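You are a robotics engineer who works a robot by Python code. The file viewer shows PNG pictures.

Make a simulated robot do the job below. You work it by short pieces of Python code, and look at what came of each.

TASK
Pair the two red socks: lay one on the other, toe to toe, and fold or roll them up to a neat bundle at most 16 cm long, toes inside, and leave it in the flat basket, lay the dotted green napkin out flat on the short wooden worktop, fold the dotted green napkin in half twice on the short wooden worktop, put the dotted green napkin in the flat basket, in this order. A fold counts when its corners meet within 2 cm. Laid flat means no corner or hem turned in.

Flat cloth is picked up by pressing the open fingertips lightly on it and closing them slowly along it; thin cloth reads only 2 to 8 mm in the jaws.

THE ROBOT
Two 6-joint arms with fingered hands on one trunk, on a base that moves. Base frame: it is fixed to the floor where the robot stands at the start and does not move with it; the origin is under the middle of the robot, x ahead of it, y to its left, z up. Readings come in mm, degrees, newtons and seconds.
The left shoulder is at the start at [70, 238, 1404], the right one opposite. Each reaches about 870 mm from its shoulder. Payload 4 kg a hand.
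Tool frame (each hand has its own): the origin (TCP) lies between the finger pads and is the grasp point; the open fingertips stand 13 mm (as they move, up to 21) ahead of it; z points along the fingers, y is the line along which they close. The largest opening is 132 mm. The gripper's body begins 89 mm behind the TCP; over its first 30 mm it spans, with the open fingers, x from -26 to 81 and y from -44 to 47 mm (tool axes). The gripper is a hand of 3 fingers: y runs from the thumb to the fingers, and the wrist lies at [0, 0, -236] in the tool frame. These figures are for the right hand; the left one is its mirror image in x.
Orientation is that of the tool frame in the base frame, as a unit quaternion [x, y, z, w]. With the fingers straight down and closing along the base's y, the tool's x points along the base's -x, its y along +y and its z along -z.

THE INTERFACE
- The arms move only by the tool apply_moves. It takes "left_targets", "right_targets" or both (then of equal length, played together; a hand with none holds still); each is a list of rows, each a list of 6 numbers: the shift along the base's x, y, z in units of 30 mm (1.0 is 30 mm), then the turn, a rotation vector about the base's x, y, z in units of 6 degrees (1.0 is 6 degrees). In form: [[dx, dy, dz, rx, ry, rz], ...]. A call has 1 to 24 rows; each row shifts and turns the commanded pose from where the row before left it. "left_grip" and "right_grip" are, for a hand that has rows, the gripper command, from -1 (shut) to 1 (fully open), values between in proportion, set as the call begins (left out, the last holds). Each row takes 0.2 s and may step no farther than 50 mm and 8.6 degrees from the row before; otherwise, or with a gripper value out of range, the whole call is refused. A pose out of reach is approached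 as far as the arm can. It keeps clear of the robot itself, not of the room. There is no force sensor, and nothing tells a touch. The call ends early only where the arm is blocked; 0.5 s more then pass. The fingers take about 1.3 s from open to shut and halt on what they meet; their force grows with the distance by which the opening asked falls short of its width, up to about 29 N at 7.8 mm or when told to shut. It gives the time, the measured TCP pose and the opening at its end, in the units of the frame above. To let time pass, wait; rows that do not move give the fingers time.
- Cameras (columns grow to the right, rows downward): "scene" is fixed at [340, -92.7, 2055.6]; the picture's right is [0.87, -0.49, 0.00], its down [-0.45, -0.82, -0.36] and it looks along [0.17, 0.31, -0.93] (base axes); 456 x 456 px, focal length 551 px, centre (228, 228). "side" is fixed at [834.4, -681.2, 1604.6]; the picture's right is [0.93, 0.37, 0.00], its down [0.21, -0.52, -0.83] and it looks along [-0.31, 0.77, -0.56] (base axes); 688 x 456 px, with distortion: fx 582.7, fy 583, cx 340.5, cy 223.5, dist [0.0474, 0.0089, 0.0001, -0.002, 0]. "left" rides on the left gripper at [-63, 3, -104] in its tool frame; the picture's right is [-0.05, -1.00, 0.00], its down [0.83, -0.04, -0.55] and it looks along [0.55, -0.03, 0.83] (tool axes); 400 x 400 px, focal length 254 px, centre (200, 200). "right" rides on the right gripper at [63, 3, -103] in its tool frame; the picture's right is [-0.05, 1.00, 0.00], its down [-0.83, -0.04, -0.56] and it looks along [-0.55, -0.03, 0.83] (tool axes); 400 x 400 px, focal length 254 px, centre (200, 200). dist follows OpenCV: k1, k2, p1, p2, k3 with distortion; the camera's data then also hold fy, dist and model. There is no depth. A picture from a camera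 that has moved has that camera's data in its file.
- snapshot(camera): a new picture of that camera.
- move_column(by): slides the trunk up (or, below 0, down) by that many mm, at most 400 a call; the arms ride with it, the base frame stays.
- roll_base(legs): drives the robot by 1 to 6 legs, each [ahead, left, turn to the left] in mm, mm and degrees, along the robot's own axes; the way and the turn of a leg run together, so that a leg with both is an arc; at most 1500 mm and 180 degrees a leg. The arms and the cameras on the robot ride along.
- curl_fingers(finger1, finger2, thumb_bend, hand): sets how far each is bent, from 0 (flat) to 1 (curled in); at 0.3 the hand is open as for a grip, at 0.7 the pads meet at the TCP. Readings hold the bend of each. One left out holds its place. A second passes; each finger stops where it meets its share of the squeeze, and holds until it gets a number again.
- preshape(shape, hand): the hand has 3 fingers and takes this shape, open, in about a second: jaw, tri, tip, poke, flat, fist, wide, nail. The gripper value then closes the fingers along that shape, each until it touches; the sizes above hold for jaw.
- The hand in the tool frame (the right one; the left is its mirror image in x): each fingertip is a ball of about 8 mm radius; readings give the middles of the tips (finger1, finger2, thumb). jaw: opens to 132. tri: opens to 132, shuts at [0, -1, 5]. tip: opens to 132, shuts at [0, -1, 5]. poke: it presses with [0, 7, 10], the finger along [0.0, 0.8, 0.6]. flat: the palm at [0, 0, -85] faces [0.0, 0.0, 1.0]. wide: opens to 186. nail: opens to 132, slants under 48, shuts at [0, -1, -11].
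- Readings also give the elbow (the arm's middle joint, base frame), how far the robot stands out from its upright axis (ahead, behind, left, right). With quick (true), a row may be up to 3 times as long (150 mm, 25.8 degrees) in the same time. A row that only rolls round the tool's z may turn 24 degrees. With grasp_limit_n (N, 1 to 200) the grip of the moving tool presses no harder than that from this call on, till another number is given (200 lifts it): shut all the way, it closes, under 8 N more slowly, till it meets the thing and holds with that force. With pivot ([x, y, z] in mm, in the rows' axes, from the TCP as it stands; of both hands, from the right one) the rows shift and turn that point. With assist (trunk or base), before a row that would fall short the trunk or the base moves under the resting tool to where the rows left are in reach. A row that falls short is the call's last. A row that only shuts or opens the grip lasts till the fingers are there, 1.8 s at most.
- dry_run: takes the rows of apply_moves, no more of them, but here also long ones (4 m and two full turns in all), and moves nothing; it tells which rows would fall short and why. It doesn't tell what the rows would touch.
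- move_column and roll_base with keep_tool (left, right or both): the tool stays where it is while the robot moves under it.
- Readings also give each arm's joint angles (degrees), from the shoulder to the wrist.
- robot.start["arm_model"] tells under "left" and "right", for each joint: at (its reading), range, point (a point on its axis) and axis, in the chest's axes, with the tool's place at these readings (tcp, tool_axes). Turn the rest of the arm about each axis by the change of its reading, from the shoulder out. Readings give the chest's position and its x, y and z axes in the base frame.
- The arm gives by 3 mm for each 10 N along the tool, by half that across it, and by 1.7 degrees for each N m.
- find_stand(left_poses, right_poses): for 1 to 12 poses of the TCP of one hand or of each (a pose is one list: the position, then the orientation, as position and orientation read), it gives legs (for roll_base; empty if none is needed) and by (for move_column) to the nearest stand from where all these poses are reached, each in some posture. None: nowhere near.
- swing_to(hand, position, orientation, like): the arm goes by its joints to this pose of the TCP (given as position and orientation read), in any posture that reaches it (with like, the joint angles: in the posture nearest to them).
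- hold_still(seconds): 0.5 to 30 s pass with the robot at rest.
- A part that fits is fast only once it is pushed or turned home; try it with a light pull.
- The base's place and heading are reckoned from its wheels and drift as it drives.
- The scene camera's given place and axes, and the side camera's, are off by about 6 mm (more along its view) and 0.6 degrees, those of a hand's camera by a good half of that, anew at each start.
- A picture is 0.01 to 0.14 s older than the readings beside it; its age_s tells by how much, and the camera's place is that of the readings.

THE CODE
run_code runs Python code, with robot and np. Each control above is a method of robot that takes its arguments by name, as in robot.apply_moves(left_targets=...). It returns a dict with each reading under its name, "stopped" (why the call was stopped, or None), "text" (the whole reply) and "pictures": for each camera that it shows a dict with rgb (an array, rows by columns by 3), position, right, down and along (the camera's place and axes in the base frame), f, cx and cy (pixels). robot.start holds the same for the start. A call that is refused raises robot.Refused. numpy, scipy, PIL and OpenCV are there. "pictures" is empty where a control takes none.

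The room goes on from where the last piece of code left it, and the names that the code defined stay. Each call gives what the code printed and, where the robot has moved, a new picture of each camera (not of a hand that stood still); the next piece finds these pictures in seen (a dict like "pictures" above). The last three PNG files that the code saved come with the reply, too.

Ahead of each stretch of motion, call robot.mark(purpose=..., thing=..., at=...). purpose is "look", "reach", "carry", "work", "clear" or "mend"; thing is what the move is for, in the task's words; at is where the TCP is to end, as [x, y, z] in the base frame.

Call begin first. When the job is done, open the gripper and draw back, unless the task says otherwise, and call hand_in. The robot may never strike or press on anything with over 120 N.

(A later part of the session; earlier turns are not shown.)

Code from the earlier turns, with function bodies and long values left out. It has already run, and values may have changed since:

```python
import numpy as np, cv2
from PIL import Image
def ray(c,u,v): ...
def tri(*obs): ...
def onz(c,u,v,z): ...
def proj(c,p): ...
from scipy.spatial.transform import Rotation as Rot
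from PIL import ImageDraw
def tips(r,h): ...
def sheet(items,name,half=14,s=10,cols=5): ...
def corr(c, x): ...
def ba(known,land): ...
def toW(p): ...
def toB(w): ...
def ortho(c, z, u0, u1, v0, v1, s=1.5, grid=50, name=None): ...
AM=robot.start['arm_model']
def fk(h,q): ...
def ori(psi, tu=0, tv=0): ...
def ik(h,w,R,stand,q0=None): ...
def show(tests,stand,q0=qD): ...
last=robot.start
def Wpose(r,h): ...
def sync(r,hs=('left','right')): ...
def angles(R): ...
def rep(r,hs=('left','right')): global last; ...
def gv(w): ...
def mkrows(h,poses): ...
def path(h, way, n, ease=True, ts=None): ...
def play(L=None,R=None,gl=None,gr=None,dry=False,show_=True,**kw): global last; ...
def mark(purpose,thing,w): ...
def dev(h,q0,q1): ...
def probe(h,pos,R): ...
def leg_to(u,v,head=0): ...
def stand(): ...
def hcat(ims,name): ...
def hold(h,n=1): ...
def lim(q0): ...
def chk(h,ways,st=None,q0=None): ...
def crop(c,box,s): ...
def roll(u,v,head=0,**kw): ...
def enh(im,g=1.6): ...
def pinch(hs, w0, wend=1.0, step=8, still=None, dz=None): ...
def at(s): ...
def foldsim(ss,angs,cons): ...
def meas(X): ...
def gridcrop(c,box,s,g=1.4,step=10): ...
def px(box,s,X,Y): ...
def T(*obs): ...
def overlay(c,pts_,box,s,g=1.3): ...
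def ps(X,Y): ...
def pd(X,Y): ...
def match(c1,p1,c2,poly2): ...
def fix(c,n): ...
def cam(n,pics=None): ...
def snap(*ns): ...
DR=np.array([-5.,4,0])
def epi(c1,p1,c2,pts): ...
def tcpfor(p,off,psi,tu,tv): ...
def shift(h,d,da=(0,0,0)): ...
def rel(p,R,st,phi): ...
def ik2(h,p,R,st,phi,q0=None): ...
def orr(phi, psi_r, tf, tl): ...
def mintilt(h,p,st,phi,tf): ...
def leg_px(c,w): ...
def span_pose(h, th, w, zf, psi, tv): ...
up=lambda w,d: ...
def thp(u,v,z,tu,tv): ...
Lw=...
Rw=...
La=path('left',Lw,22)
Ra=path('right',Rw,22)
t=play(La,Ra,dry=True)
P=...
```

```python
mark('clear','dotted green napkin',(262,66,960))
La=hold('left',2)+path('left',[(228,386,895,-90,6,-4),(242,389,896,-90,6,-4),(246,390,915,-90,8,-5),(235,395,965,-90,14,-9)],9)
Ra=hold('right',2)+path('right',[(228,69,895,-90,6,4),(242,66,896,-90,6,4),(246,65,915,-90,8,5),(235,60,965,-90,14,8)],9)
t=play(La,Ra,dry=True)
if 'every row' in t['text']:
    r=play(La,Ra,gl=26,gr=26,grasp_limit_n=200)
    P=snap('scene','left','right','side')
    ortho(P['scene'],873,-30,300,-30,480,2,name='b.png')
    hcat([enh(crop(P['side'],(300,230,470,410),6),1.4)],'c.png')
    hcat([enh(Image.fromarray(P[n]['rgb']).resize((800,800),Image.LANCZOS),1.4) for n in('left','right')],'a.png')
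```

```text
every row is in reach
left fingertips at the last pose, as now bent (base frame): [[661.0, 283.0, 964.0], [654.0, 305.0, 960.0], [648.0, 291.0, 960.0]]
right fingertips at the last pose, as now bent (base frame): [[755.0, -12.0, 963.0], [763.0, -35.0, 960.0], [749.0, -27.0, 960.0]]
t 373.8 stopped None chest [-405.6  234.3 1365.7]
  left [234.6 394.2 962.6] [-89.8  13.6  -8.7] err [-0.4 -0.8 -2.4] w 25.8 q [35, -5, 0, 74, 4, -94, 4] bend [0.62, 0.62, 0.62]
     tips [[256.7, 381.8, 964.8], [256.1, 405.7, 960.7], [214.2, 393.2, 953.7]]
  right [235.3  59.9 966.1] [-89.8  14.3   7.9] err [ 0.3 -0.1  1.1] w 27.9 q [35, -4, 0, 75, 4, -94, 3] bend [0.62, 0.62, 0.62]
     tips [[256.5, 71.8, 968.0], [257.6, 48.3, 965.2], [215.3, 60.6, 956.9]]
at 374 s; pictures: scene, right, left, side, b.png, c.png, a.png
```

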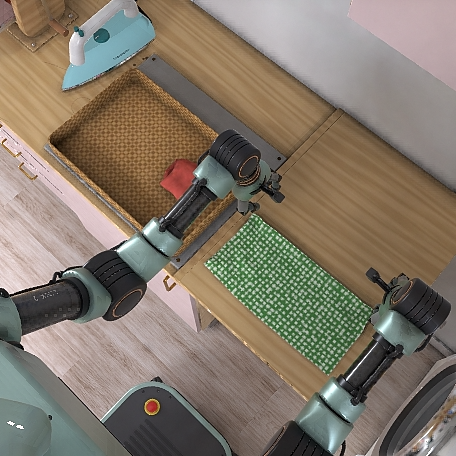

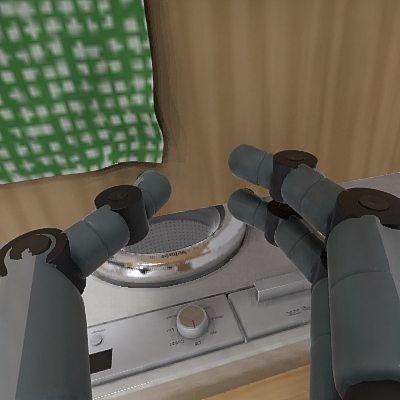

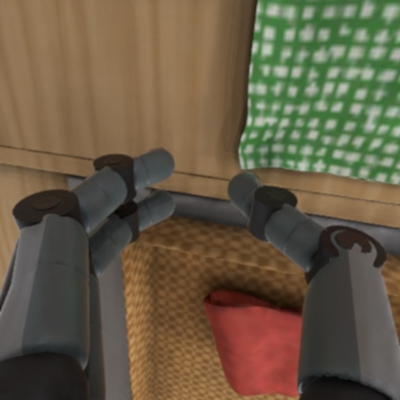

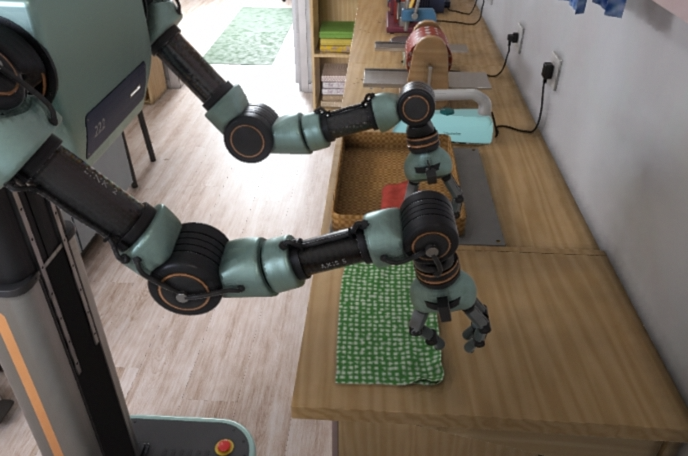

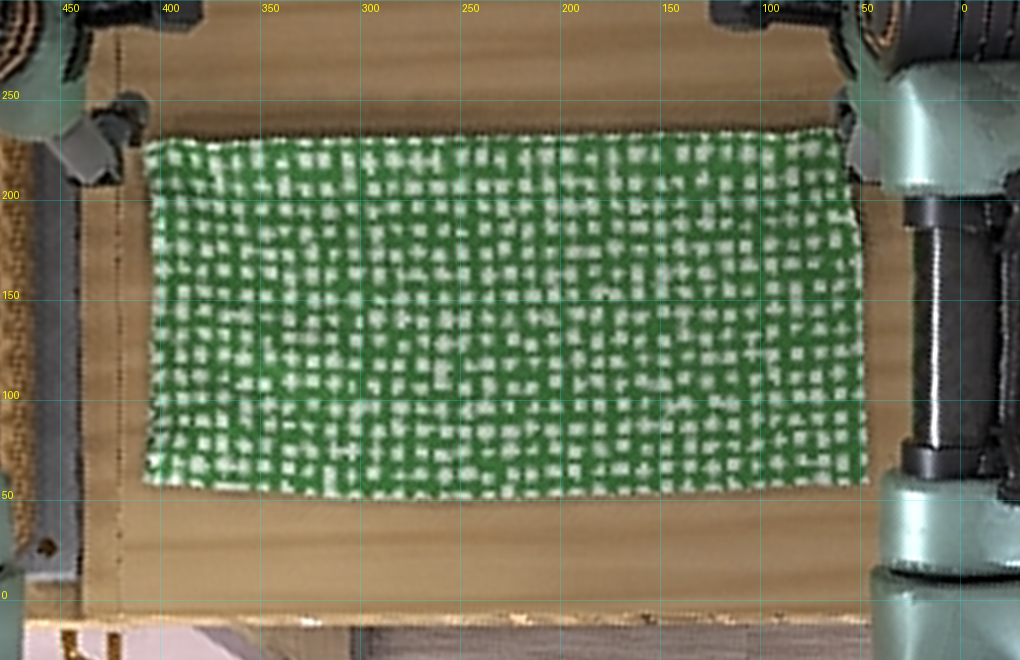

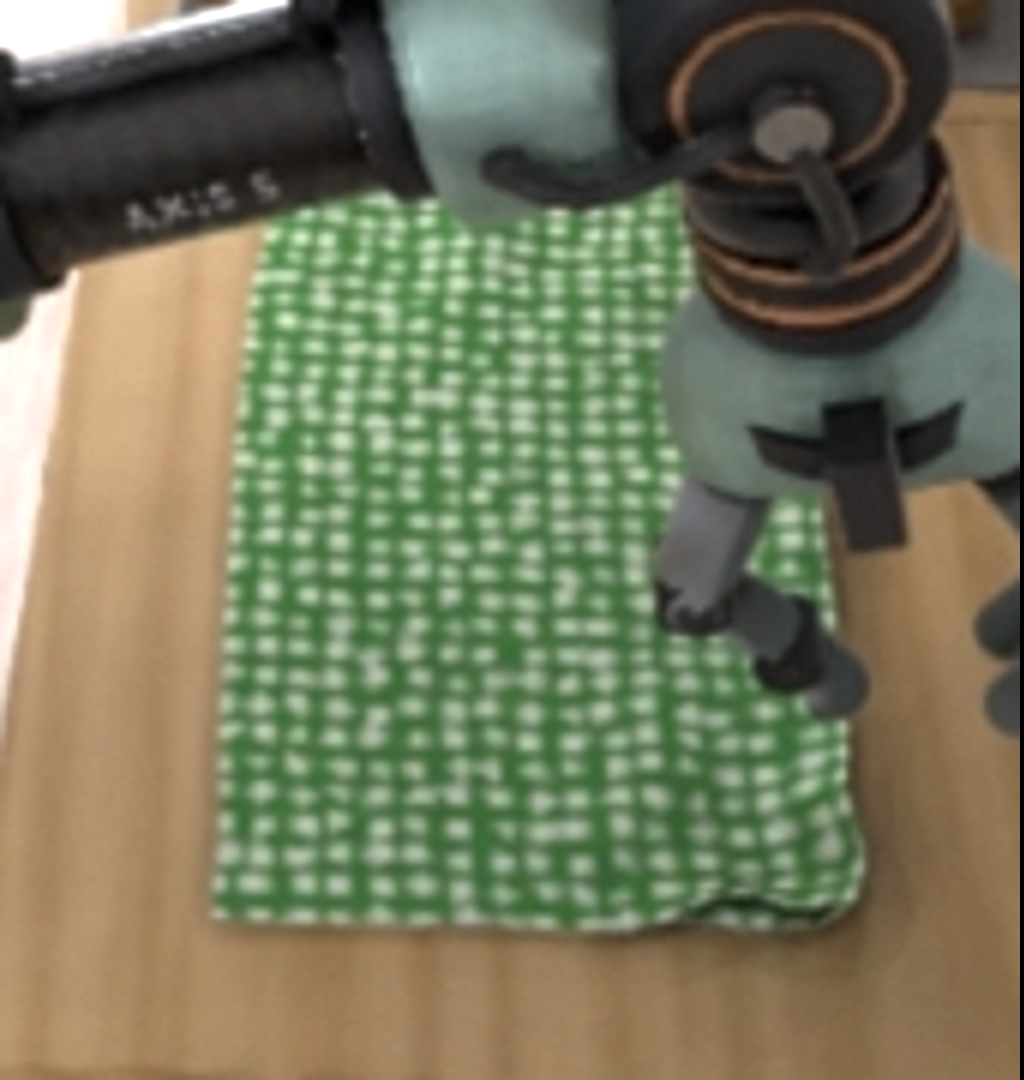

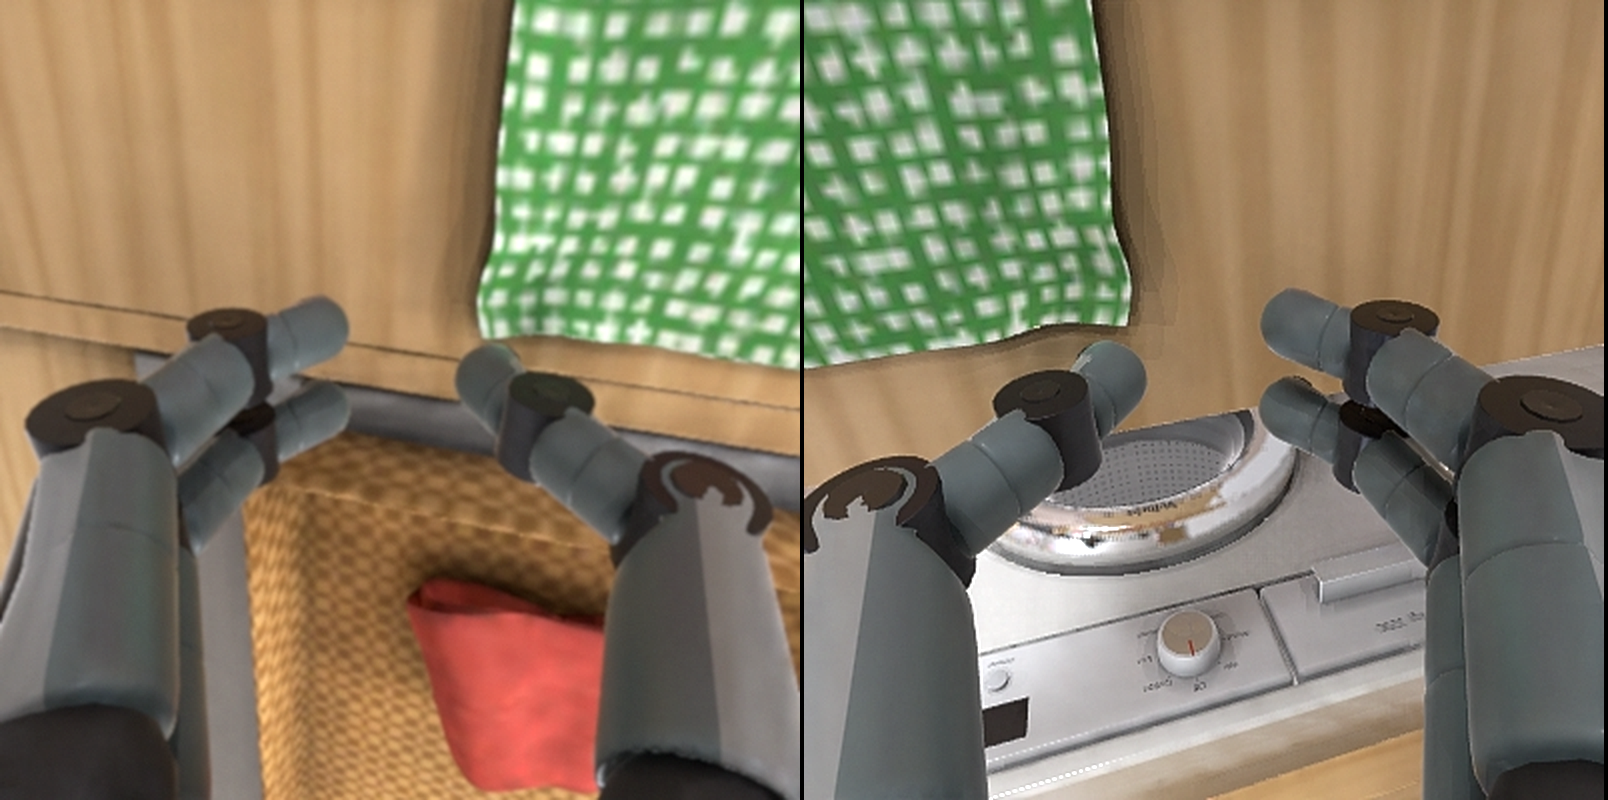

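```python
S,C=P['side'],P['scene']
hcat([gridcrop(C,(85,360,250,456),5,1.4),gridcrop(S,(110,400,320,456),4,1.4)],'a.png')
b,e=T((C,152,406.5),(S,224,447));print('button',b,e,stand())
def margin(h,w,st,phi,q0=None):
    q,e,el=ik2(h,w[:3],ori(*w[3:]),st,phi,q0);return q.round(0).astype(int).tolist(),round(e,1),round(q[1]-lim(q[0]),1)
for phi,ur,vr,z in [(-35,-305,520,1330),(-35,-305,500,1330),(-38,-310,560,1300),(-30,-300,440,1330)]:
    print('stand',phi,ur,vr,z,'L',margin('left',(218,228,886,0,0,0),(ur,vr,z),phi,[40,-10,0,45,0,-85,120]))
    for dv in (60,100,130):
        print('   dv',dv,'L',[(tv,margin('left',(205,228,955,0,-3,tv),(ur,vr+dv,z),phi,[40,-10,0,45,0,-85,120])) for tv in(-20,-30)],'R',[(tu,margin('right',(97,228,887,0,tu,0),(ur,vr+dv,z),phi,[30,-10,0,65,0,-85,-60])) for tu in(10,22)])
```

```text
button [-262.5  349.5  252.8] [0.3, 0.3] (array([-407.6,  234.2, 1365.7]), np.float64(-0.20000000000000284))
stand -35 -305 520 1330 L ([41, -19, 0, 53, -15, -96, 136], np.float64(0.0), np.float64(-3.7))
   dv 60 L [(-20, ([38, -20, 0, 68, 0, -95, 136], np.float64(0.0), np.float64(-5.1))), (-30, ([32, -18, 0, 76, 9, -90, 134], np.float64(0.0), np.float64(-4.3)))] R [(10, ([19, -23, 0, 86, -15, -98, -122], np.float64(8.0), np.float64(-14.0))), (22, ([10, -23, 0, 96, -10, -88, -126], np.float64(3.8), np.float64(-14.0)))]
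   dv 100 L [(-20, ([45, -21, 0, 55, 0, -89, 139], np.float64(0.0), np.float64(-4.4))), (-30, ([38, -20, 0, 65, 8, -85, 135], np.float64(0.0), np.float64(-4.9)))] R [(10, ([22, -19, 0, 83, -13, -97, -122], np.float64(0.0), np.float64(-8.8))), (22, ([14, -17, 0, 93, -4, -89, -124], np.float64(0.0), np.float64(-7.8)))]
   dv 130 L [(-20, ([53, -22, 0, 41, 2, -82, 141], np.float64(0.0), np.float64(-4.3))), (-30, ([43, -21, 0, 55, 7, -80, 137], np.float64(0.0), np.float64(-4.4)))] R [(10, ([25, -14, 0, 80, -8, -97, -121], np.float64(0.0), np.float64(-3.2))), (22, ([17, -12, 0, 90, 0, -89, -123], np.float64(0.0), np.float64(-2.9)))]
stand -35 -305 500 1330 L ([37, -19, 0, 60, -15, -98, 134], np.float64(0.0), np.float64(-4.1))
   dv 60 L [(-20, ([35, -19, 0, 73, 1, -98, 135], np.float64(0.0), np.float64(-5.0))), (-30, ([29, -16, 0, 80, 10, -93, 133], np.float64(0.0), np.float64(-3.6)))] R [(10, ([19, -23, 0, 86, -13, -99, -122], np.float64(20.6), np.float64(-14.0))), (22, ([10, -23, 0, 96, -7, -89, -126], np.float64(16.3), np.float64(-14.0)))]
   dv 100 L [(-20, ([41, -21, 0, 62, 0, -92, 137], np.float64(0.0), np.float64(-4.9))), (-30, ([35, -19, 0, 71, 8, -88, 134], np.float64(0.0), np.float64(-4.9)))] R [(10, ([20, -22, 0, 85, -16, -97, -122], np.float64(0.0), np.float64(-12.7))), (22, ([12, -20, 0, 95, -8, -89, -125], np.float64(0.0), np.float64(-11.4)))]
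   dv 130 L [(-20, ([47, -22, 0, 51, 1, -87, 140], np.float64(0.0), np.float64(-4.5))), (-30, ([39, -20, 0, 62, 7, -83, 136], np.float64(0.0), np.float64(-4.8)))] R [(10, ([23, -17, 0, 82, -11, -97, -122], np.float64(0.0), np.float64(-6.9))), (22, ([15, -15, 0, 92, -3, -89, -124], np.float64(0.0), np.float64(-6.1)))]
stand -38 -310 560 1300 L ([47, -18, 0, 47, -12, -96, 140], np.float64(0.0), np.float64(-1.0))
   dv 60 L [(-20, ([45, -19, 0, 62, 2, -95, 140], np.float64(0.0), np.float64(-1.7))), (-30, ([38, -17, 0, 72, 9, -91, 138], np.float64(0.0), np.float64(-1.8)))] R [(10, ([26, -23, 0, 82, -16, -100, -123], np.float64(0.0), np.float64(-11.7))), (22, ([18, -22, 0, 92, -8, -92, -126], np.float64(0.0), np.float64(-12.7)))]
   dv 100 L [(-20, ([53, -20, 0, 46, 3, -87, 143], np.float64(0.0), np.float64(-2.0))), (-30, ([44, -18, 0, 60, 9, -84, 139], np.float64(0.0), np.float64(-1.6)))] R [(10, ([30, -17, 0, 77, -10, -100, -123], np.float64(0.0), np.float64(-4.1))), (22, ([22, -15, 0, 88, -2, -92, -125], np.float64(0.0), np.float64(-5.3)))]
   dv 130 L [(-20, ([64, -20, 0, 27, 5, -77, 145], np.float64(0.0), np.float64(-2.2))), (-30, ([51, -19, 0, 48, 9, -78, 141], np.float64(0.0), np.float64(-1.8)))] R [(10, ([33, -13, 0, 73, -6, -99, -123], np.float64(0.0), np.float64(0.6))), (22, ([25, -11, 0, 84, 3, -92, -124], np.float64(0.0), np.float64(0.5)))]
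stand -30 -300 440 1330 L ([30, -21, 0, 70, -18, -102, 127], np.float64(0.0), np.float64(-7.9))
   dv 60 L [(-20, ([30, -21, 0, 82, -1, -102, 129], np.float64(0.0), np.float64(-8.5))), (-30, ([25, -18, 0, 87, 10, -98, 128], np.float64(0.0), np.float64(-7.1)))] R [(10, ([13, -23, 0, 93, -11, -101, -119], np.float64(38.5), np.float64(-14.0))), (22, ([3, -23, 0, 103, -4, -91, -124], np.float64(35.2), np.float64(-14.0)))]
   dv 100 L [(-20, ([35, -23, 0, 71, -1, -98, 131], np.float64(3.0), np.float64(-9.0))), (-30, ([29, -21, 0, 79, 7, -93, 129], np.float64(0.0), np.float64(-8.5)))] R [(10, ([13, -23, 0, 94, -16, -100, -120], np.float64(13.3), np.float64(-14.0))), (22, ([4, -23, 0, 103, -9, -90, -124], np.float64(10.2), np.float64(-14.0)))]
   dv 130 L [(-20, ([41, -23, 0, 61, 1, -93, 134], np.float64(9.3), np.float64(-7.3))), (-30, ([33, -23, 0, 72, 6, -89, 131], np.float64(0.0), np.float64(-9.3)))] R [(10, ([14, -21, 0, 94, -16, -99, -120], np.float64(0.0), np.float64(-12.3))), (22, ([6, -20, 0, 103, -9, -90, -123], np.float64(0.0), np.float64(-11.0)))]
at 374 s; pictures: a.png
```

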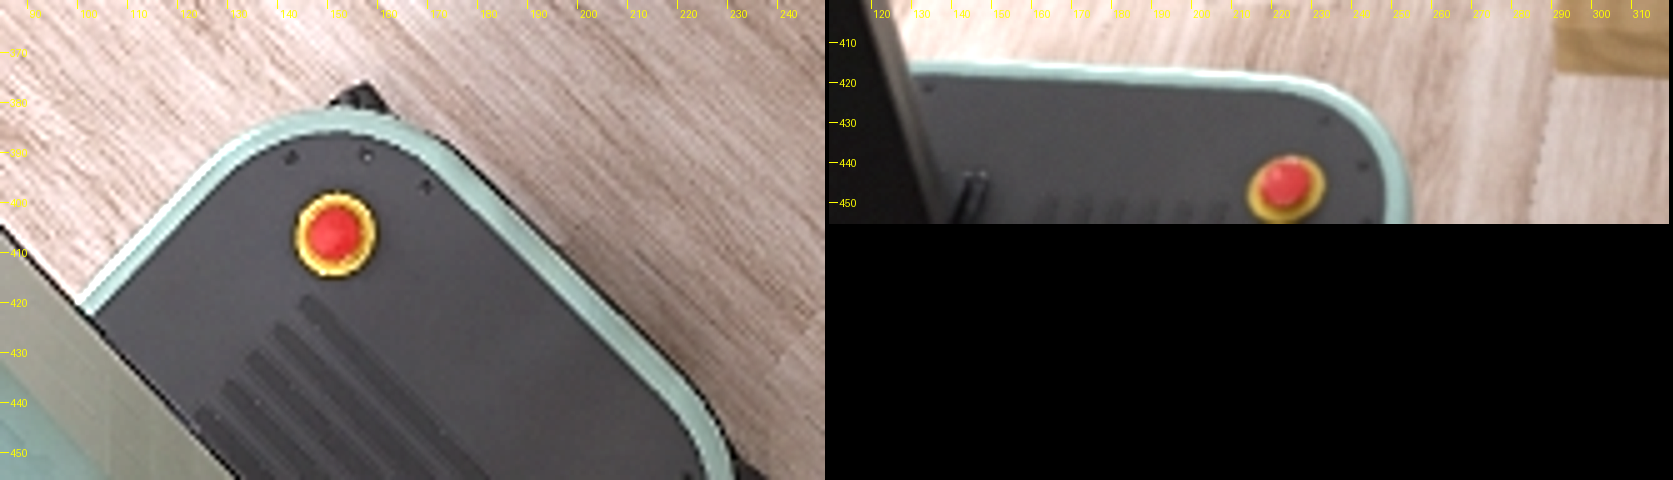

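```python
S=snap('scene','side','left','right')
for n in S: Image.fromarray(S[n]['rgb']).resize((S[n]['rgb'].shape[1]*2,S[n]['rgb'].shape[0]*2),Image.LANCZOS).save(n+'.png') if n in('scene','side') else None
ortho(S['scene'],878,-50,450,-50,950,1.2,name='o.png')
print(stand());rep(last)
```

```text
(array([-407.6,  234.2, 1365.7]), np.float64(-0.20000000000000284))
t 373.8 stopped None chest [-405.6  234.3 1365.7]
  left [234.6 394.2 962.6] [-89.8  13.6  -8.7] err [-0.4 -0.8 -2.4] w 25.8 q [35, -5, 0, 74, 4, -94, 4] bend [0.62, 0.62, 0.62]
     tips [[256.7, 381.8, 964.8], [256.1, 405.7, 960.7], [214.2, 393.2, 953.7]]
  right [235.3  59.9 966.1] [-89.8  14.3   7.9] err [ 0.3 -0.1  1.1] w 27.9 q [35, -4, 0, 75, 4, -94, 3] bend [0.62, 0.62, 0.62]
     tips [[256.5, 71.8, 968.0], [257.6, 48.3, 965.2], [215.3, 60.6, 956.9]]
at 374 s; pictures: scene.png, side.png, o.png
```

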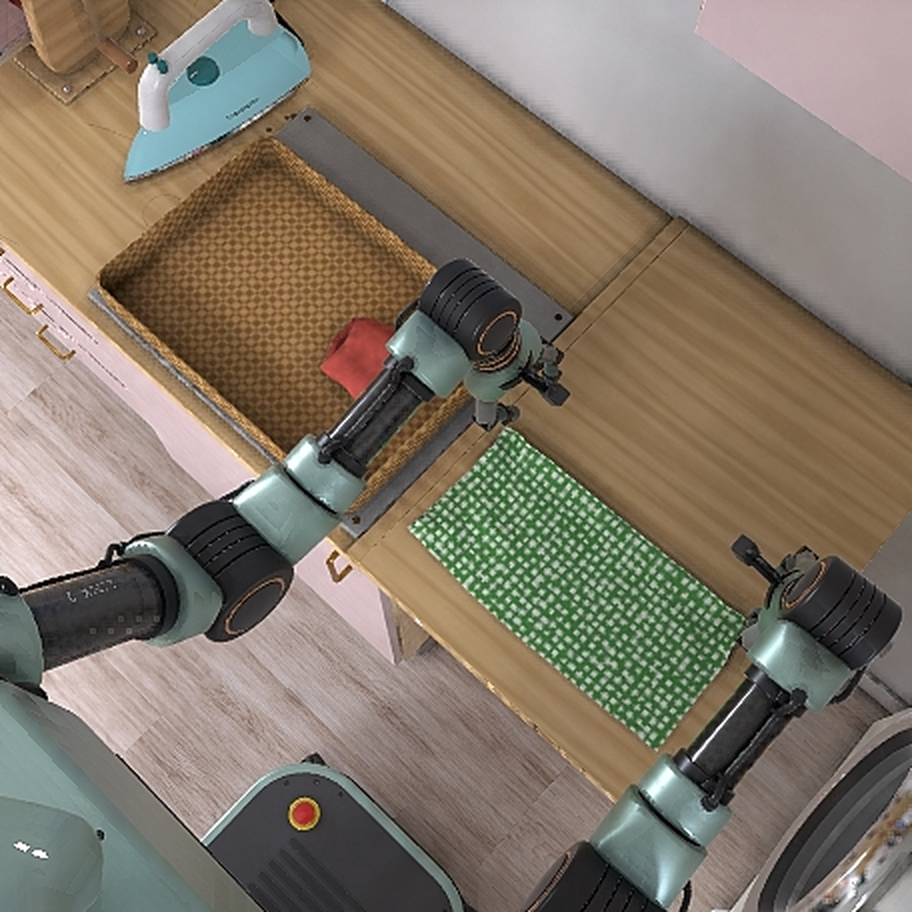

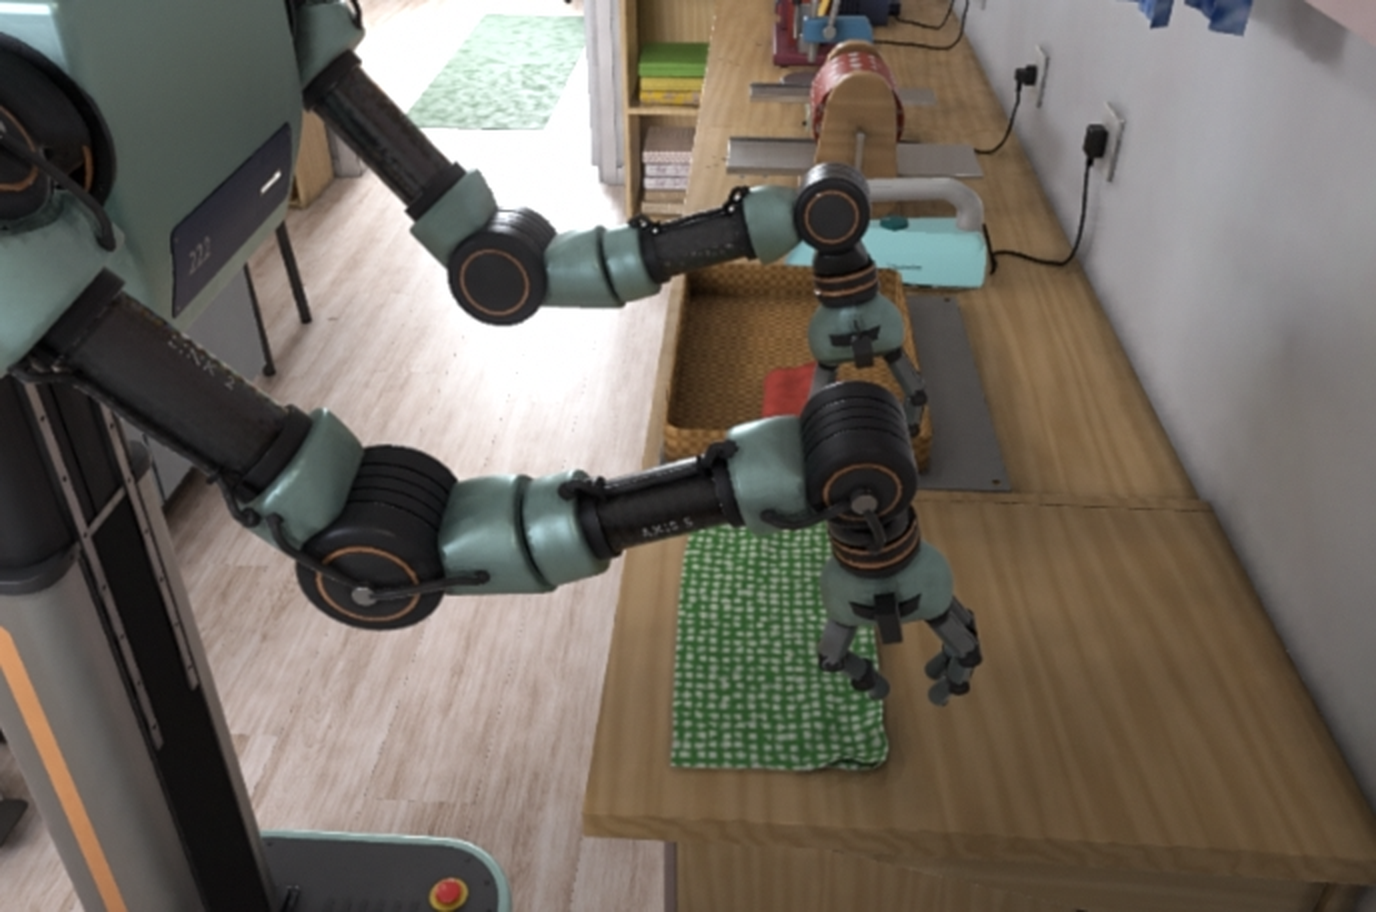

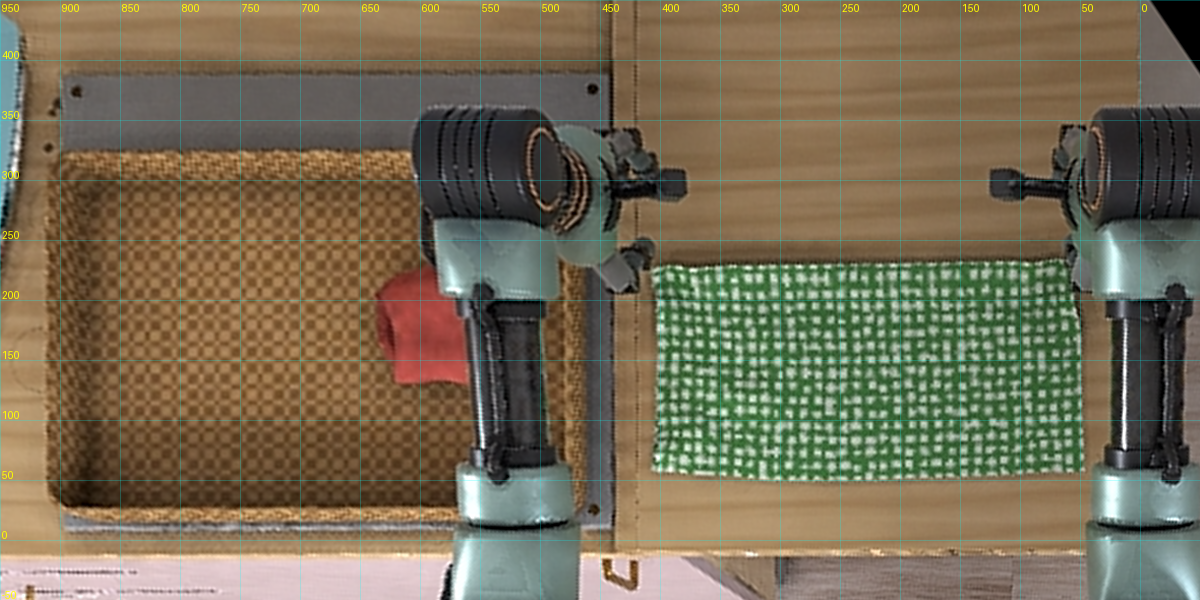

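```python
def tocur(w,st,phi):
    p,R=(np.array(w[:3],float),ori(*w[3:])) if len(w)==6 else w
    cs,ch=stand()
    Z=Rot.from_euler('z',ch-phi,degrees=True)
    return Z.apply(p-np.array(st,float))+cs,Z*R
def dry2(st,phi,Lw=None,Rw=None,verbose=True):
    a={}
    n=max(len(Lw or []),len(Rw or []))
    if Lw: a['left_targets']=mkrows('left',[tocur(w,st,phi) for w in Lw+[Lw[-1]]*(n-len(Lw))])
    if Rw: a['right_targets']=mkrows('right',[tocur(w,st,phi) for w in Rw+[Rw[-1]]*(n-len(Rw))])
    t=robot.dry_run(**a)
    if verbose: print(t['text'])
    return t
def best_margin(h,w,st,phi,q0=None):
    q,e,el=ik2(h,w[:3],ori(*w[3:]),st,phi,q0);return q,e,q[1]-lim(q[0])
import itertools,time
t0=time.time()
for phi in (0,-15,-25,-35,-42):
    a=np.array([np.cos(np.radians(phi)),np.sin(np.radians(phi))]);l=np.array([-a[1],a[0]])
    out=[]
    for z in (1280,1366):
      for ahead in (520,560,600,640):
        for lat in (60,90,120,150):
            c=np.array([218,228.])-ahead*a-lat*l
            if c[0]>-290 or c[1]<110: continue
            q,e,m=best_margin('left',(218,228,885,0,0,0),(*c,z),phi)
            if e<1 and m>1 and q[3]>22: out.append((z,ahead,lat,c.round(0).tolist(),q.round(0).astype(int).tolist(),round(m,1)))
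    print(phi);[print('  ',o) for o in out]
print(time.time()-t0)
```

```text
0
   (1280, 640, 90, [-422.0, 138.0], [52, -15, 0, 44, -9, -97, 101], np.float64(2.7))
-15
   (1280, 600, 120, [-393.0, 267.0], [40, -14, 0, 65, -11, -106, 111], np.float64(1.4))
   (1280, 600, 150, [-400.0, 238.0], [39, -11, 0, 67, -9, -107, 109], np.float64(4.6))
   (1280, 640, 90, [-423.0, 307.0], [52, -15, 0, 44, -9, -97, 116], np.float64(2.7))
   (1280, 640, 120, [-431.0, 278.0], [50, -12, 0, 48, -8, -99, 113], np.float64(5.3))
   (1280, 640, 150, [-439.0, 249.0], [49, -9, 0, 50, -6, -100, 111], np.float64(8.2))
   (1366, 560, 150, [-362.0, 228.0], [29, -11, 0, 69, -10, -98, 109], np.float64(1.5))
   (1366, 600, 120, [-393.0, 267.0], [39, -13, 0, 52, -10, -92, 113], np.float64(2.6))
   (1366, 600, 150, [-400.0, 238.0], [38, -10, 0, 54, -7, -93, 111], np.float64(5.3))
   (1366, 640, 120, [-431.0, 278.0], [54, -11, 0, 25, -6, -80, 115], np.float64(7.0))
   (1366, 640, 150, [-439.0, 249.0], [51, -8, 0, 31, -5, -82, 112], np.float64(9.4))
-25
   (1280, 600, 120, [-376.0, 373.0], [40, -14, 0, 65, -11, -106, 121], np.float64(1.4))
   (1280, 600, 150, [-389.0, 346.0], [39, -11, 0, 67, -9, -107, 119], np.float64(4.6))
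   (1280, 640, 90, [-400.0, 417.0], [52, -15, 0, 44, -9, -97, 126], np.float64(2.7))
   (1280, 640, 120, [-413.0, 390.0], [50, -12, 0, 48, -8, -99, 123], np.float64(5.3))
   (1280, 640, 150, [-425.0, 363.0], [49, -9, 0, 50, -6, -100, 121], np.float64(8.2))
   (1366, 560, 150, [-353.0, 329.0], [29, -11, 0, 69, -10, -98, 119], np.float64(1.5))
   (1366, 600, 120, [-376.0, 373.0], [39, -13, 0, 52, -10, -92, 123], np.float64(2.6))
   (1366, 600, 150, [-389.0, 346.0], [38, -10, 0, 54, -7, -93, 121], np.float64(5.3))
   (1366, 640, 120, [-413.0, 390.0], [54, -11, 0, 25, -6, -80, 125], np.float64(7.0))
   (1366, 640, 150, [-425.0, 363.0], [51, -8, 0, 31, -5, -82, 122], np.float64(9.4))
-35
   (1280, 600, 120, [-342.0, 474.0], [40, -14, 0, 65, -11, -106, 131], np.float64(1.4))
   (1280, 600, 150, [-360.0, 449.0], [39, -11, 0, 67, -9, -107, 129], np.float64(4.6))
   (1280, 640, 90, [-358.0, 521.0], [52, -15, 0, 44, -9, -97, 136], np.float64(2.7))
   (1280, 640, 120, [-375.0, 497.0], [50, -12, 0, 48, -8, -99, 133], np.float64(5.3))
   (1280, 640, 150, [-392.0, 472.0], [49, -9, 0, 50, -6, -100, 131], np.float64(8.2))
   (1366, 560, 150, [-327.0, 426.0], [29, -11, 0, 69, -10, -98, 129], np.float64(1.5))
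   (1366, 600, 120, [-342.0, 474.0], [39, -13, 0, 52, -10, -92, 133], np.float64(2.6))
   (1366, 600, 150, [-360.0, 449.0], [38, -10, 0, 54, -7, -93, 131], np.float64(5.3))
   (1366, 640, 120, [-375.0, 497.0], [54, -11, 0, 25, -6, -80, 135], np.float64(7.0))
   (1366, 640, 150, [-392.0, 472.0], [51, -8, 0, 31, -5, -82, 132], np.float64(9.4))
-42
   (1280, 600, 120, [-308.0, 540.0], [40, -14, 0, 65, -11, -106, 138], np.float64(1.4))
   (1280, 600, 150, [-328.0, 518.0], [39, -11, 0, 67, -9, -107, 136], np.float64(4.6))
   (1280, 640, 90, [-318.0, 589.0], [52, -15, 0, 44, -9, -97, 143], np.float64(2.7))
   (1280, 640, 120, [-338.0, 567.0], [50, -12, 0, 48, -8, -99, 140], np.float64(5.3))
   (1280, 640, 150, [-358.0, 545.0], [49, -9, 0, 50, -6, -100, 138], np.float64(8.2))
   (1366, 560, 150, [-299.0, 491.0], [29, -11, 0, 69, -10, -98, 136], np.float64(1.5))
   (1366, 600, 120, [-308.0, 540.0], [39, -13, 0, 52, -10, -92, 140], np.float64(2.6))
   (1366, 600, 150, [-328.0, 518.0], [38, -10, 0, 54, -7, -93, 138], np.float64(5.3))
   (1366, 640, 120, [-338.0, 567.0], [54, -11, 0, 25, -6, -80, 142], np.float64(7.0))
   (1366, 640, 150, [-358.0, 545.0], [51, -8, 0, 31, -5, -82, 139], np.float64(9.4))
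3.832097053527832
at 374 s; pictures: none, as the robot has not moved
```

```python
from scipy.optimize import minimize
QL2=[45,-12,0,45,-8,-95,-30];QR2=[35,-10,0,60,-5,-95,-120]
print(AM['right']['range'])
def ev2(phi,st,Lw,Rw):
    ql,el,ml=best_margin('left',Lw,st,phi,QL2);qr,er,mr=best_margin('right',Rw,st,phi,None)
    return ql,el,ml,qr,er,mr
res=[]
for phi in (0,-15,-25,-32,-38):
  for ltv in (-25,-35):
    def f(x):
        st=(x[0],x[1],x[2]);Lw=(218,228,950,-180,x[3],ltv);Rw=(92,228,887,0,x[4],0)
        ql,el,ml,qr,er,mr=ev2(phi,st,Lw,Rw)
        pen=el+er+max(0,28-ql[3])+max(0,28-qr[3])+max(0,-112-ql[5])+max(0,-112-qr[5])+max(0,st[0]+305)*.3+max(0,abs(x[3])-15)+max(0,x[4]-25)+max(0,-x[4])
        return -min(ml,mr)+pen
    a=np.array([np.cos(np.radians(phi)),np.sin(np.radians(phi))]);c=np.array([130,275.])-570*a
    x0=np.array([min(c[0],-305),c[1],1360,0,10])
    s=minimize(f,x0,method='Nelder-Mead',options=dict(maxfev=130,initial_simplex=np.vstack([x0,x0+np.diag([-25,25,40,8,8])])))
    x=s.x;o=ev2(phi,x[:3],(218,228,950,-180,x[3],ltv),(92,228,887,0,x[4],0))
    print(phi,ltv,x.round(0),round(-s.fun,1),o[0].round(0),round(o[2],1),o[3].round(0),round(o[5],1))
```

```text
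[[-66.0, 170.0], [-23.0, 147.0], [0.0, 0.0], [2.0, 144.0], [-164.0, 164.0], [-115.0, 115.0], [-172.0, 172.0]]
0 -25 [-488.  283. 1317.   15.    0.] -7.0 [ 60. -18.   0.  28.  12. -68. -78.] -0.4 [  37.  -22.    0.   61.  -17. -100.  -80.] -7.0
0 -35 [-502.  310. 1232.   15.    0.] -3.3 [ 66. -18.   0.  28.  23. -72. -78.] 0.4 [  43.  -20.    0.   68.  -15. -112.  -82.] -3.3
-15 -25 [-345.  483. 1419.   -2.    0.] -6.0 [ 49. -23.   0.  28.   8. -68. -61.] -5.6 [  14.  -15.    0.   80.  -15.  -94. -103.] -6.0
-15 -35 [-424.  492. 1347.    6.    0.] -1.3 [ 55. -19.   0.  28.  18. -62. -66.] -1.3 [  31.  -14.    0.   69.  -13. -100. -100.] -1.3
-25 -25 [-436.  565. 1244.    8.    0.] -0.1 [ 67. -18.   0.  28.   7. -74. -50.] -0.1 [  48.  -17.    0.   57.  -12. -106. -105.] -0.1
-25 -35 [-458.  579. 1246.   10.    1.] 2.2 [ 65. -16.   0.  28.  16. -65. -55.] 2.5 [  54.  -16.    0.   47.   -9. -100. -104.] 2.2
-32 -25 [-398.  628. 1292.    7.    0.] 0.8 [ 63. -17.   0.  28.   5. -69. -45.] 0.9 [  49.  -17.    0.   47.  -11.  -97. -111.] 0.8
-32 -35 [-386.  633. 1371.    7.    0.] 2.8 [ 53. -15.   0.  28.  15. -54. -54.] 2.8 [  47.  -14.    0.   36.  -10.  -84. -110.] 2.8
-38 -25 [-359.  668. 1371.    9.    1.] 1.8 [ 55. -16.   0.  28.   0. -60. -41.] 1.8 [  50.  -16.    0.   30.   -9.  -80. -114.] 1.8
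-38 -35 [-363.  698. 1315.    2.    0.] 3.9 [ 59. -14.   0.  28.  16. -61. -46.] 3.9 [  56.  -14.    0.   31.   -8.  -88. -116.] 3.9
at 374 s; pictures: none, as the robot has not moved
```

```python
PHI=-38.
def rw(t,lat,z,psi,ta,tl,st,phi=PHI):
    # robot-frame pose -> worktop-frame waypoint
    a=np.array([np.cos(np.radians(phi)),np.sin(np.radians(phi))]);l=np.array([-a[1],a[0]])
    p=np.array(st[:2])+t*a+lat*l;k=ta*a+tl*l
    return tuple(float(round(x,1)) for x in (p[0],p[1],z,psi+phi,k[0],k[1]))
def show2(st,Lw,Rw,phi=PHI):
    for h,ws in(('left',Lw),('right',Rw)):
        q=[45,-12,0,45,-8,-95,130] if h=='left' else [45,-12,0,45,-8,-95,-110]
        for w in ws:
            q,e,m=best_margin(h,w,st,phi,q);print(' ',h,w,q.round(0).astype(int).tolist(),round(e,1),round(m,1))
ST1=(-335,520,1366);ST2=(-355,688,1366)
show2(ST1,[(218,228,950,0,0,0),(218,228,886,0,0,0),(218,228,950,0,4,-32)],[(100,60,990,0,0,0)])
print()
L2=[(218,228,950,0,4,-32),(218,228,955,0,6,-32),(218,228,1075,0,14,-34),rw(765,63,1075,66,28,-14,ST2),rw(765,63,1056,66,27,-14,ST2),rw(670,63,960,66,12,-16,ST2),rw(575,63,895,66,-4,-17,ST2),rw(545,63,895,66,-4,-19,ST2)]
R2=[(92,228,990,0,0,2),(92,228,887,0,0,0),(92,228,955,0,0,5),(92,228,1075,0,8,8),rw(765,-63,1075,82,28,14,ST2),rw(765,-63,1056,82,27,14,ST2),rw(670,-63,960,82,12,16,ST2),rw(575,-63,895,82,-4,17,ST2),rw(545,-63,895,82,-4,19,ST2)]
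show2(ST2,L2,R2)
print(toW(S['scene']['position']),toW(S['side']['position']))
```

```text
left (218, 228, 950, 0, 0, 0) [43, -14, 0, 55, -10, -100, 136] 0.0 2.5
  left (218, 228, 886, 0, 0, 0) [44, -13, 0, 43, -9, -88, 137] 0.0 3.8
  left (218, 228, 950, 0, 4, -32) [22, -6, 0, 85, 16, -84, 131] 0.0 4.1
  right (100, 60, 990, 0, 0, 0) [48, -16, 0, 54, -11, -103, -119] 0.0 1.6

  left (218, 228, 950, 0, 4, -32) [60, -15, 0, 19, 13, -53, 134] 0.0 3.4
  left (218, 228, 955, 0, 6, -32) [55, -15, 0, 28, 9, -56, 135] 0.0 2.6
  left (218, 228, 1075, 0, 14, -34) [48, -20, 0, 60, -3, -74, 139] 0.0 -3.2
  left (286.6, 266.7, 1075.0, 28.0, 13.4, -28.3) [57, -12, 0, 47, 3, -75, 165] 0.0 5.6
  left (286.6, 266.7, 1056.0, 28.0, 12.7, -27.7) [58, -12, 0, 44, 3, -73, 164] 0.0 5.9
  left (211.8, 325.2, 960.0, 28.0, -0.4, -20.0) [44, -12, 0, 54, 6, -85, 164] 0.0 4.9
  left (136.9, 383.6, 895.0, 28.0, -13.6, -10.9) [36, -12, 0, 57, 8, -95, 164] 0.0 2.6
  left (113.3, 402.1, 895.0, 28.0, -14.8, -12.5) [29, -12, 0, 68, 9, -99, 163] 0.0 0.5
  right (92, 228, 990, 0, 0, 2) [52, -15, 0, 47, -7, -101, -117] 0.0 2.8
  right (92, 228, 887, 0, 0, 0) [56, -14, 0, 21, -8, -78, -115] 0.0 4.1
  right (92, 228, 955, 0, 0, 5) [54, -13, 0, 37, -3, -94, -117] 0.0 4.7
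  right (92, 228, 1075, 0, 8, 8) [52, -12, 0, 62, 4, -112, -117] 0.0 5.5
  right (209.0, 167.4, 1075.0, 44.0, 30.7, -6.2) [57, -12, 0, 47, 3, -75, -163] 0.0 5.5
  right (209.0, 167.4, 1056.0, 44.0, 29.9, -5.6) [58, -12, 0, 43, 3, -73, -163] 0.0 5.8
  right (134.2, 225.9, 960.0, 44.0, 19.3, 5.2) [44, -12, 0, 54, 6, -85, -164] 0.0 4.8
  right (59.3, 284.3, 895.0, 44.0, 7.3, 15.9) [36, -12, 0, 56, 8, -95, -164] 0.0 2.6
  right (35.7, 302.8, 895.0, 44.0, 8.5, 17.4) [29, -12, 0, 68, 9, -99, -165] 0.0 0.5
[-184.2  127.  2064.5] [ 111.  -580.6 1607.1]
at 374 s; pictures: none, as the robot has not moved
```

```python
t=dry2(ST1,PHI,[(230,300,965,-70,5,0),(218,228,950,0,0,0),(218,228,886,0,0,0),(218,228,950,0,4,-32)],[(80,20,975,-70,5,0),(95,50,990,0,0,0)])
assert 'every row' in t['text']
mark('reach','dotted green napkin',(218,228,886))
r=roll(ST1[0],ST1[1],PHI)
print(r['text'][-900:])
```

```text
every row is in reach
left fingertips at the last pose, as now bent (base frame): [[636.0, 254.0, 935.0], [623.0, 234.0, 934.0], [658.0, 222.0, 958.0]]
right fingertips at the last pose, as now bent (base frame): [[694.0, 35.0, 985.0], [708.0, 54.0, 985.0], [736.0, 20.0, 986.0]]
t 376.1 stopped None chest [-338.   508.5 1365.8]
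  left [270.5 256.8 965. ] [-126.5    6.   -15.5] err [0. 0. 0.] w 25.8 q [34, -5, 0, 74, 4, -94, 4] bend [0.62, 0.62, 0.62]
     tips [[280.8, 233.7, 967.4], [294.6, 253.1, 963.2], [253.6, 268.1, 956.0]]
  right [ 70.7 -13.1 965.8] [-126.6   16.2   -2. ] err [0. 0. 0.] w 27.9 q [35, -4, 0, 74, 4, -94, 3] bend [0.62, 0.62, 0.62]
     tips [[94.8, -16.2, 967.7], [81.6, -35.6, 964.8], [55.0, -0.5, 956.6]]
stand (array([-342.2,  514.4, 1365.8]), np.float64(-36.6))
n: [727.2, 171.6, 965.0]
left_orientation: [0.805, 0.575, 0.008, 0.144]
left_grip_width: 25.8
left_shape: jaw
left_bend: [0.62, 0.62, 0.62]
left_fingertips: [[-12.3, 21.7, 4.9], [11.9, 20.7, 5.2], [0.0, -21.9, 3.9]]
left_joint angles: [34.4, -5.1, 0.0, 74.5, 4.0, -94.3, 3.5]
left_elbow: [393.2, 338.9, 1120.2]
right_position: [618.3, -146.1, 965.8]
right_orientation: [0.806, 0.575, 0.129, 0.06]
right_grip_width: 27.9
right_shape: jaw
right_bend: [0.62, 0.62, 0.62]
right_fingertips: [[11.7, 20.9, 5.0], [-12.0, 21.5, 4.8], [-0.1, -21.7, 4.0]]
right_joint angles: [34.7, -4.5, 0.0, 74.5, 3.7, -94.5, 2.6]
right_elbow: [257.9, -63.4, 1119.3]
trunk travel left (down, up): [-811.0, 129.0]
robot x, y, heading: [65.3, 231.9, -19.0]
stands out: [696.0, 249.0, 295.0, 299.0]
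chest position: [71.1, 227.5, 1365.8]
chest axes: [[0.9439, -0.3301, -0.0033], [0.3301, 0.9439, 0.0017], [0.0026, -0.0027, 1.0]]
at 376 s; pictures: scene, right, left, side
```

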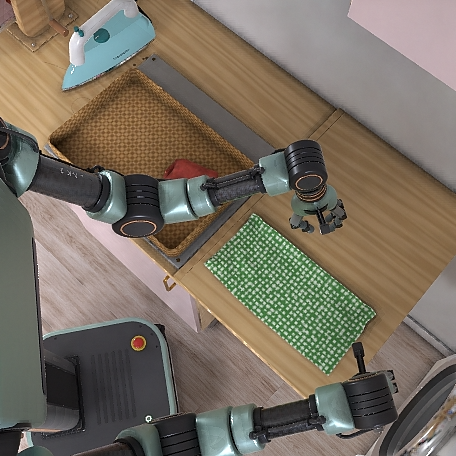

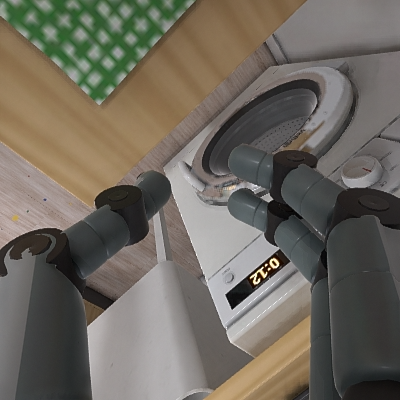

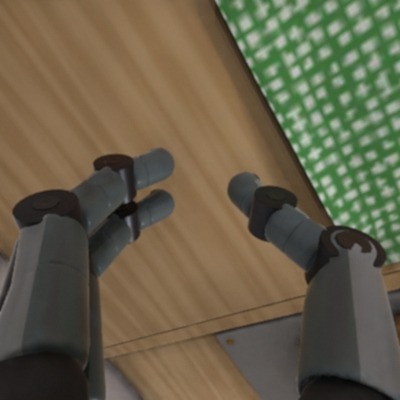

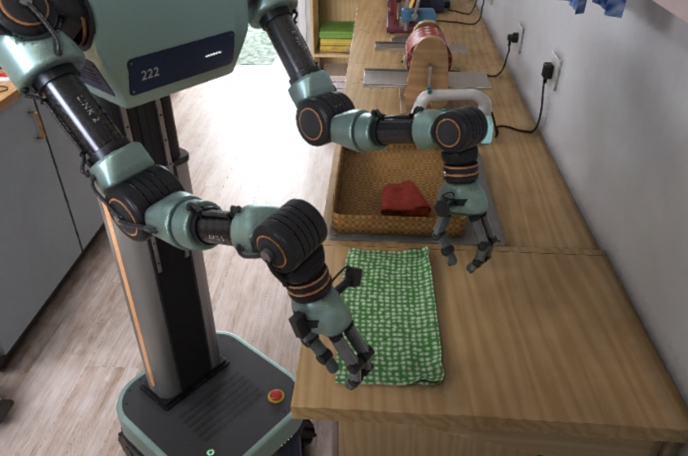

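```python
print(DR)
S=snap('scene','side','left','right')
ims=[]
for n in ('scene','side'):
    c=S[n];im=Image.fromarray(c['rgb']).resize((c['rgb'].shape[1]*4,c['rgb'].shape[0]*4),Image.LANCZOS);d=ImageDraw.Draw(im)
    for h in('left','right'):
        P=proj(c,tips(last,h))*4+2
        for x,y in P: d.ellipse((x-2,y-2,x+2,y+2),fill=(255,0,0))
        m=P.mean(0);ims.append(im.crop((int(m[0]-170),int(m[1]-170),int(m[0]+170),int(m[1]+170))))
hcat(ims,'a.png')
a=ortho(S['left'],873,100,450,150,520,1.6);b=ortho(S['right'],875,-50,300,-50,250,1.6);hcat([a,b],'b.png')
ortho(S['scene'],878,-20,420,-20,500,2.2,name='o.png')
```

```text
[-5.  4.  0.]
at 376 s; pictures: a.png, b.png, o.png
```

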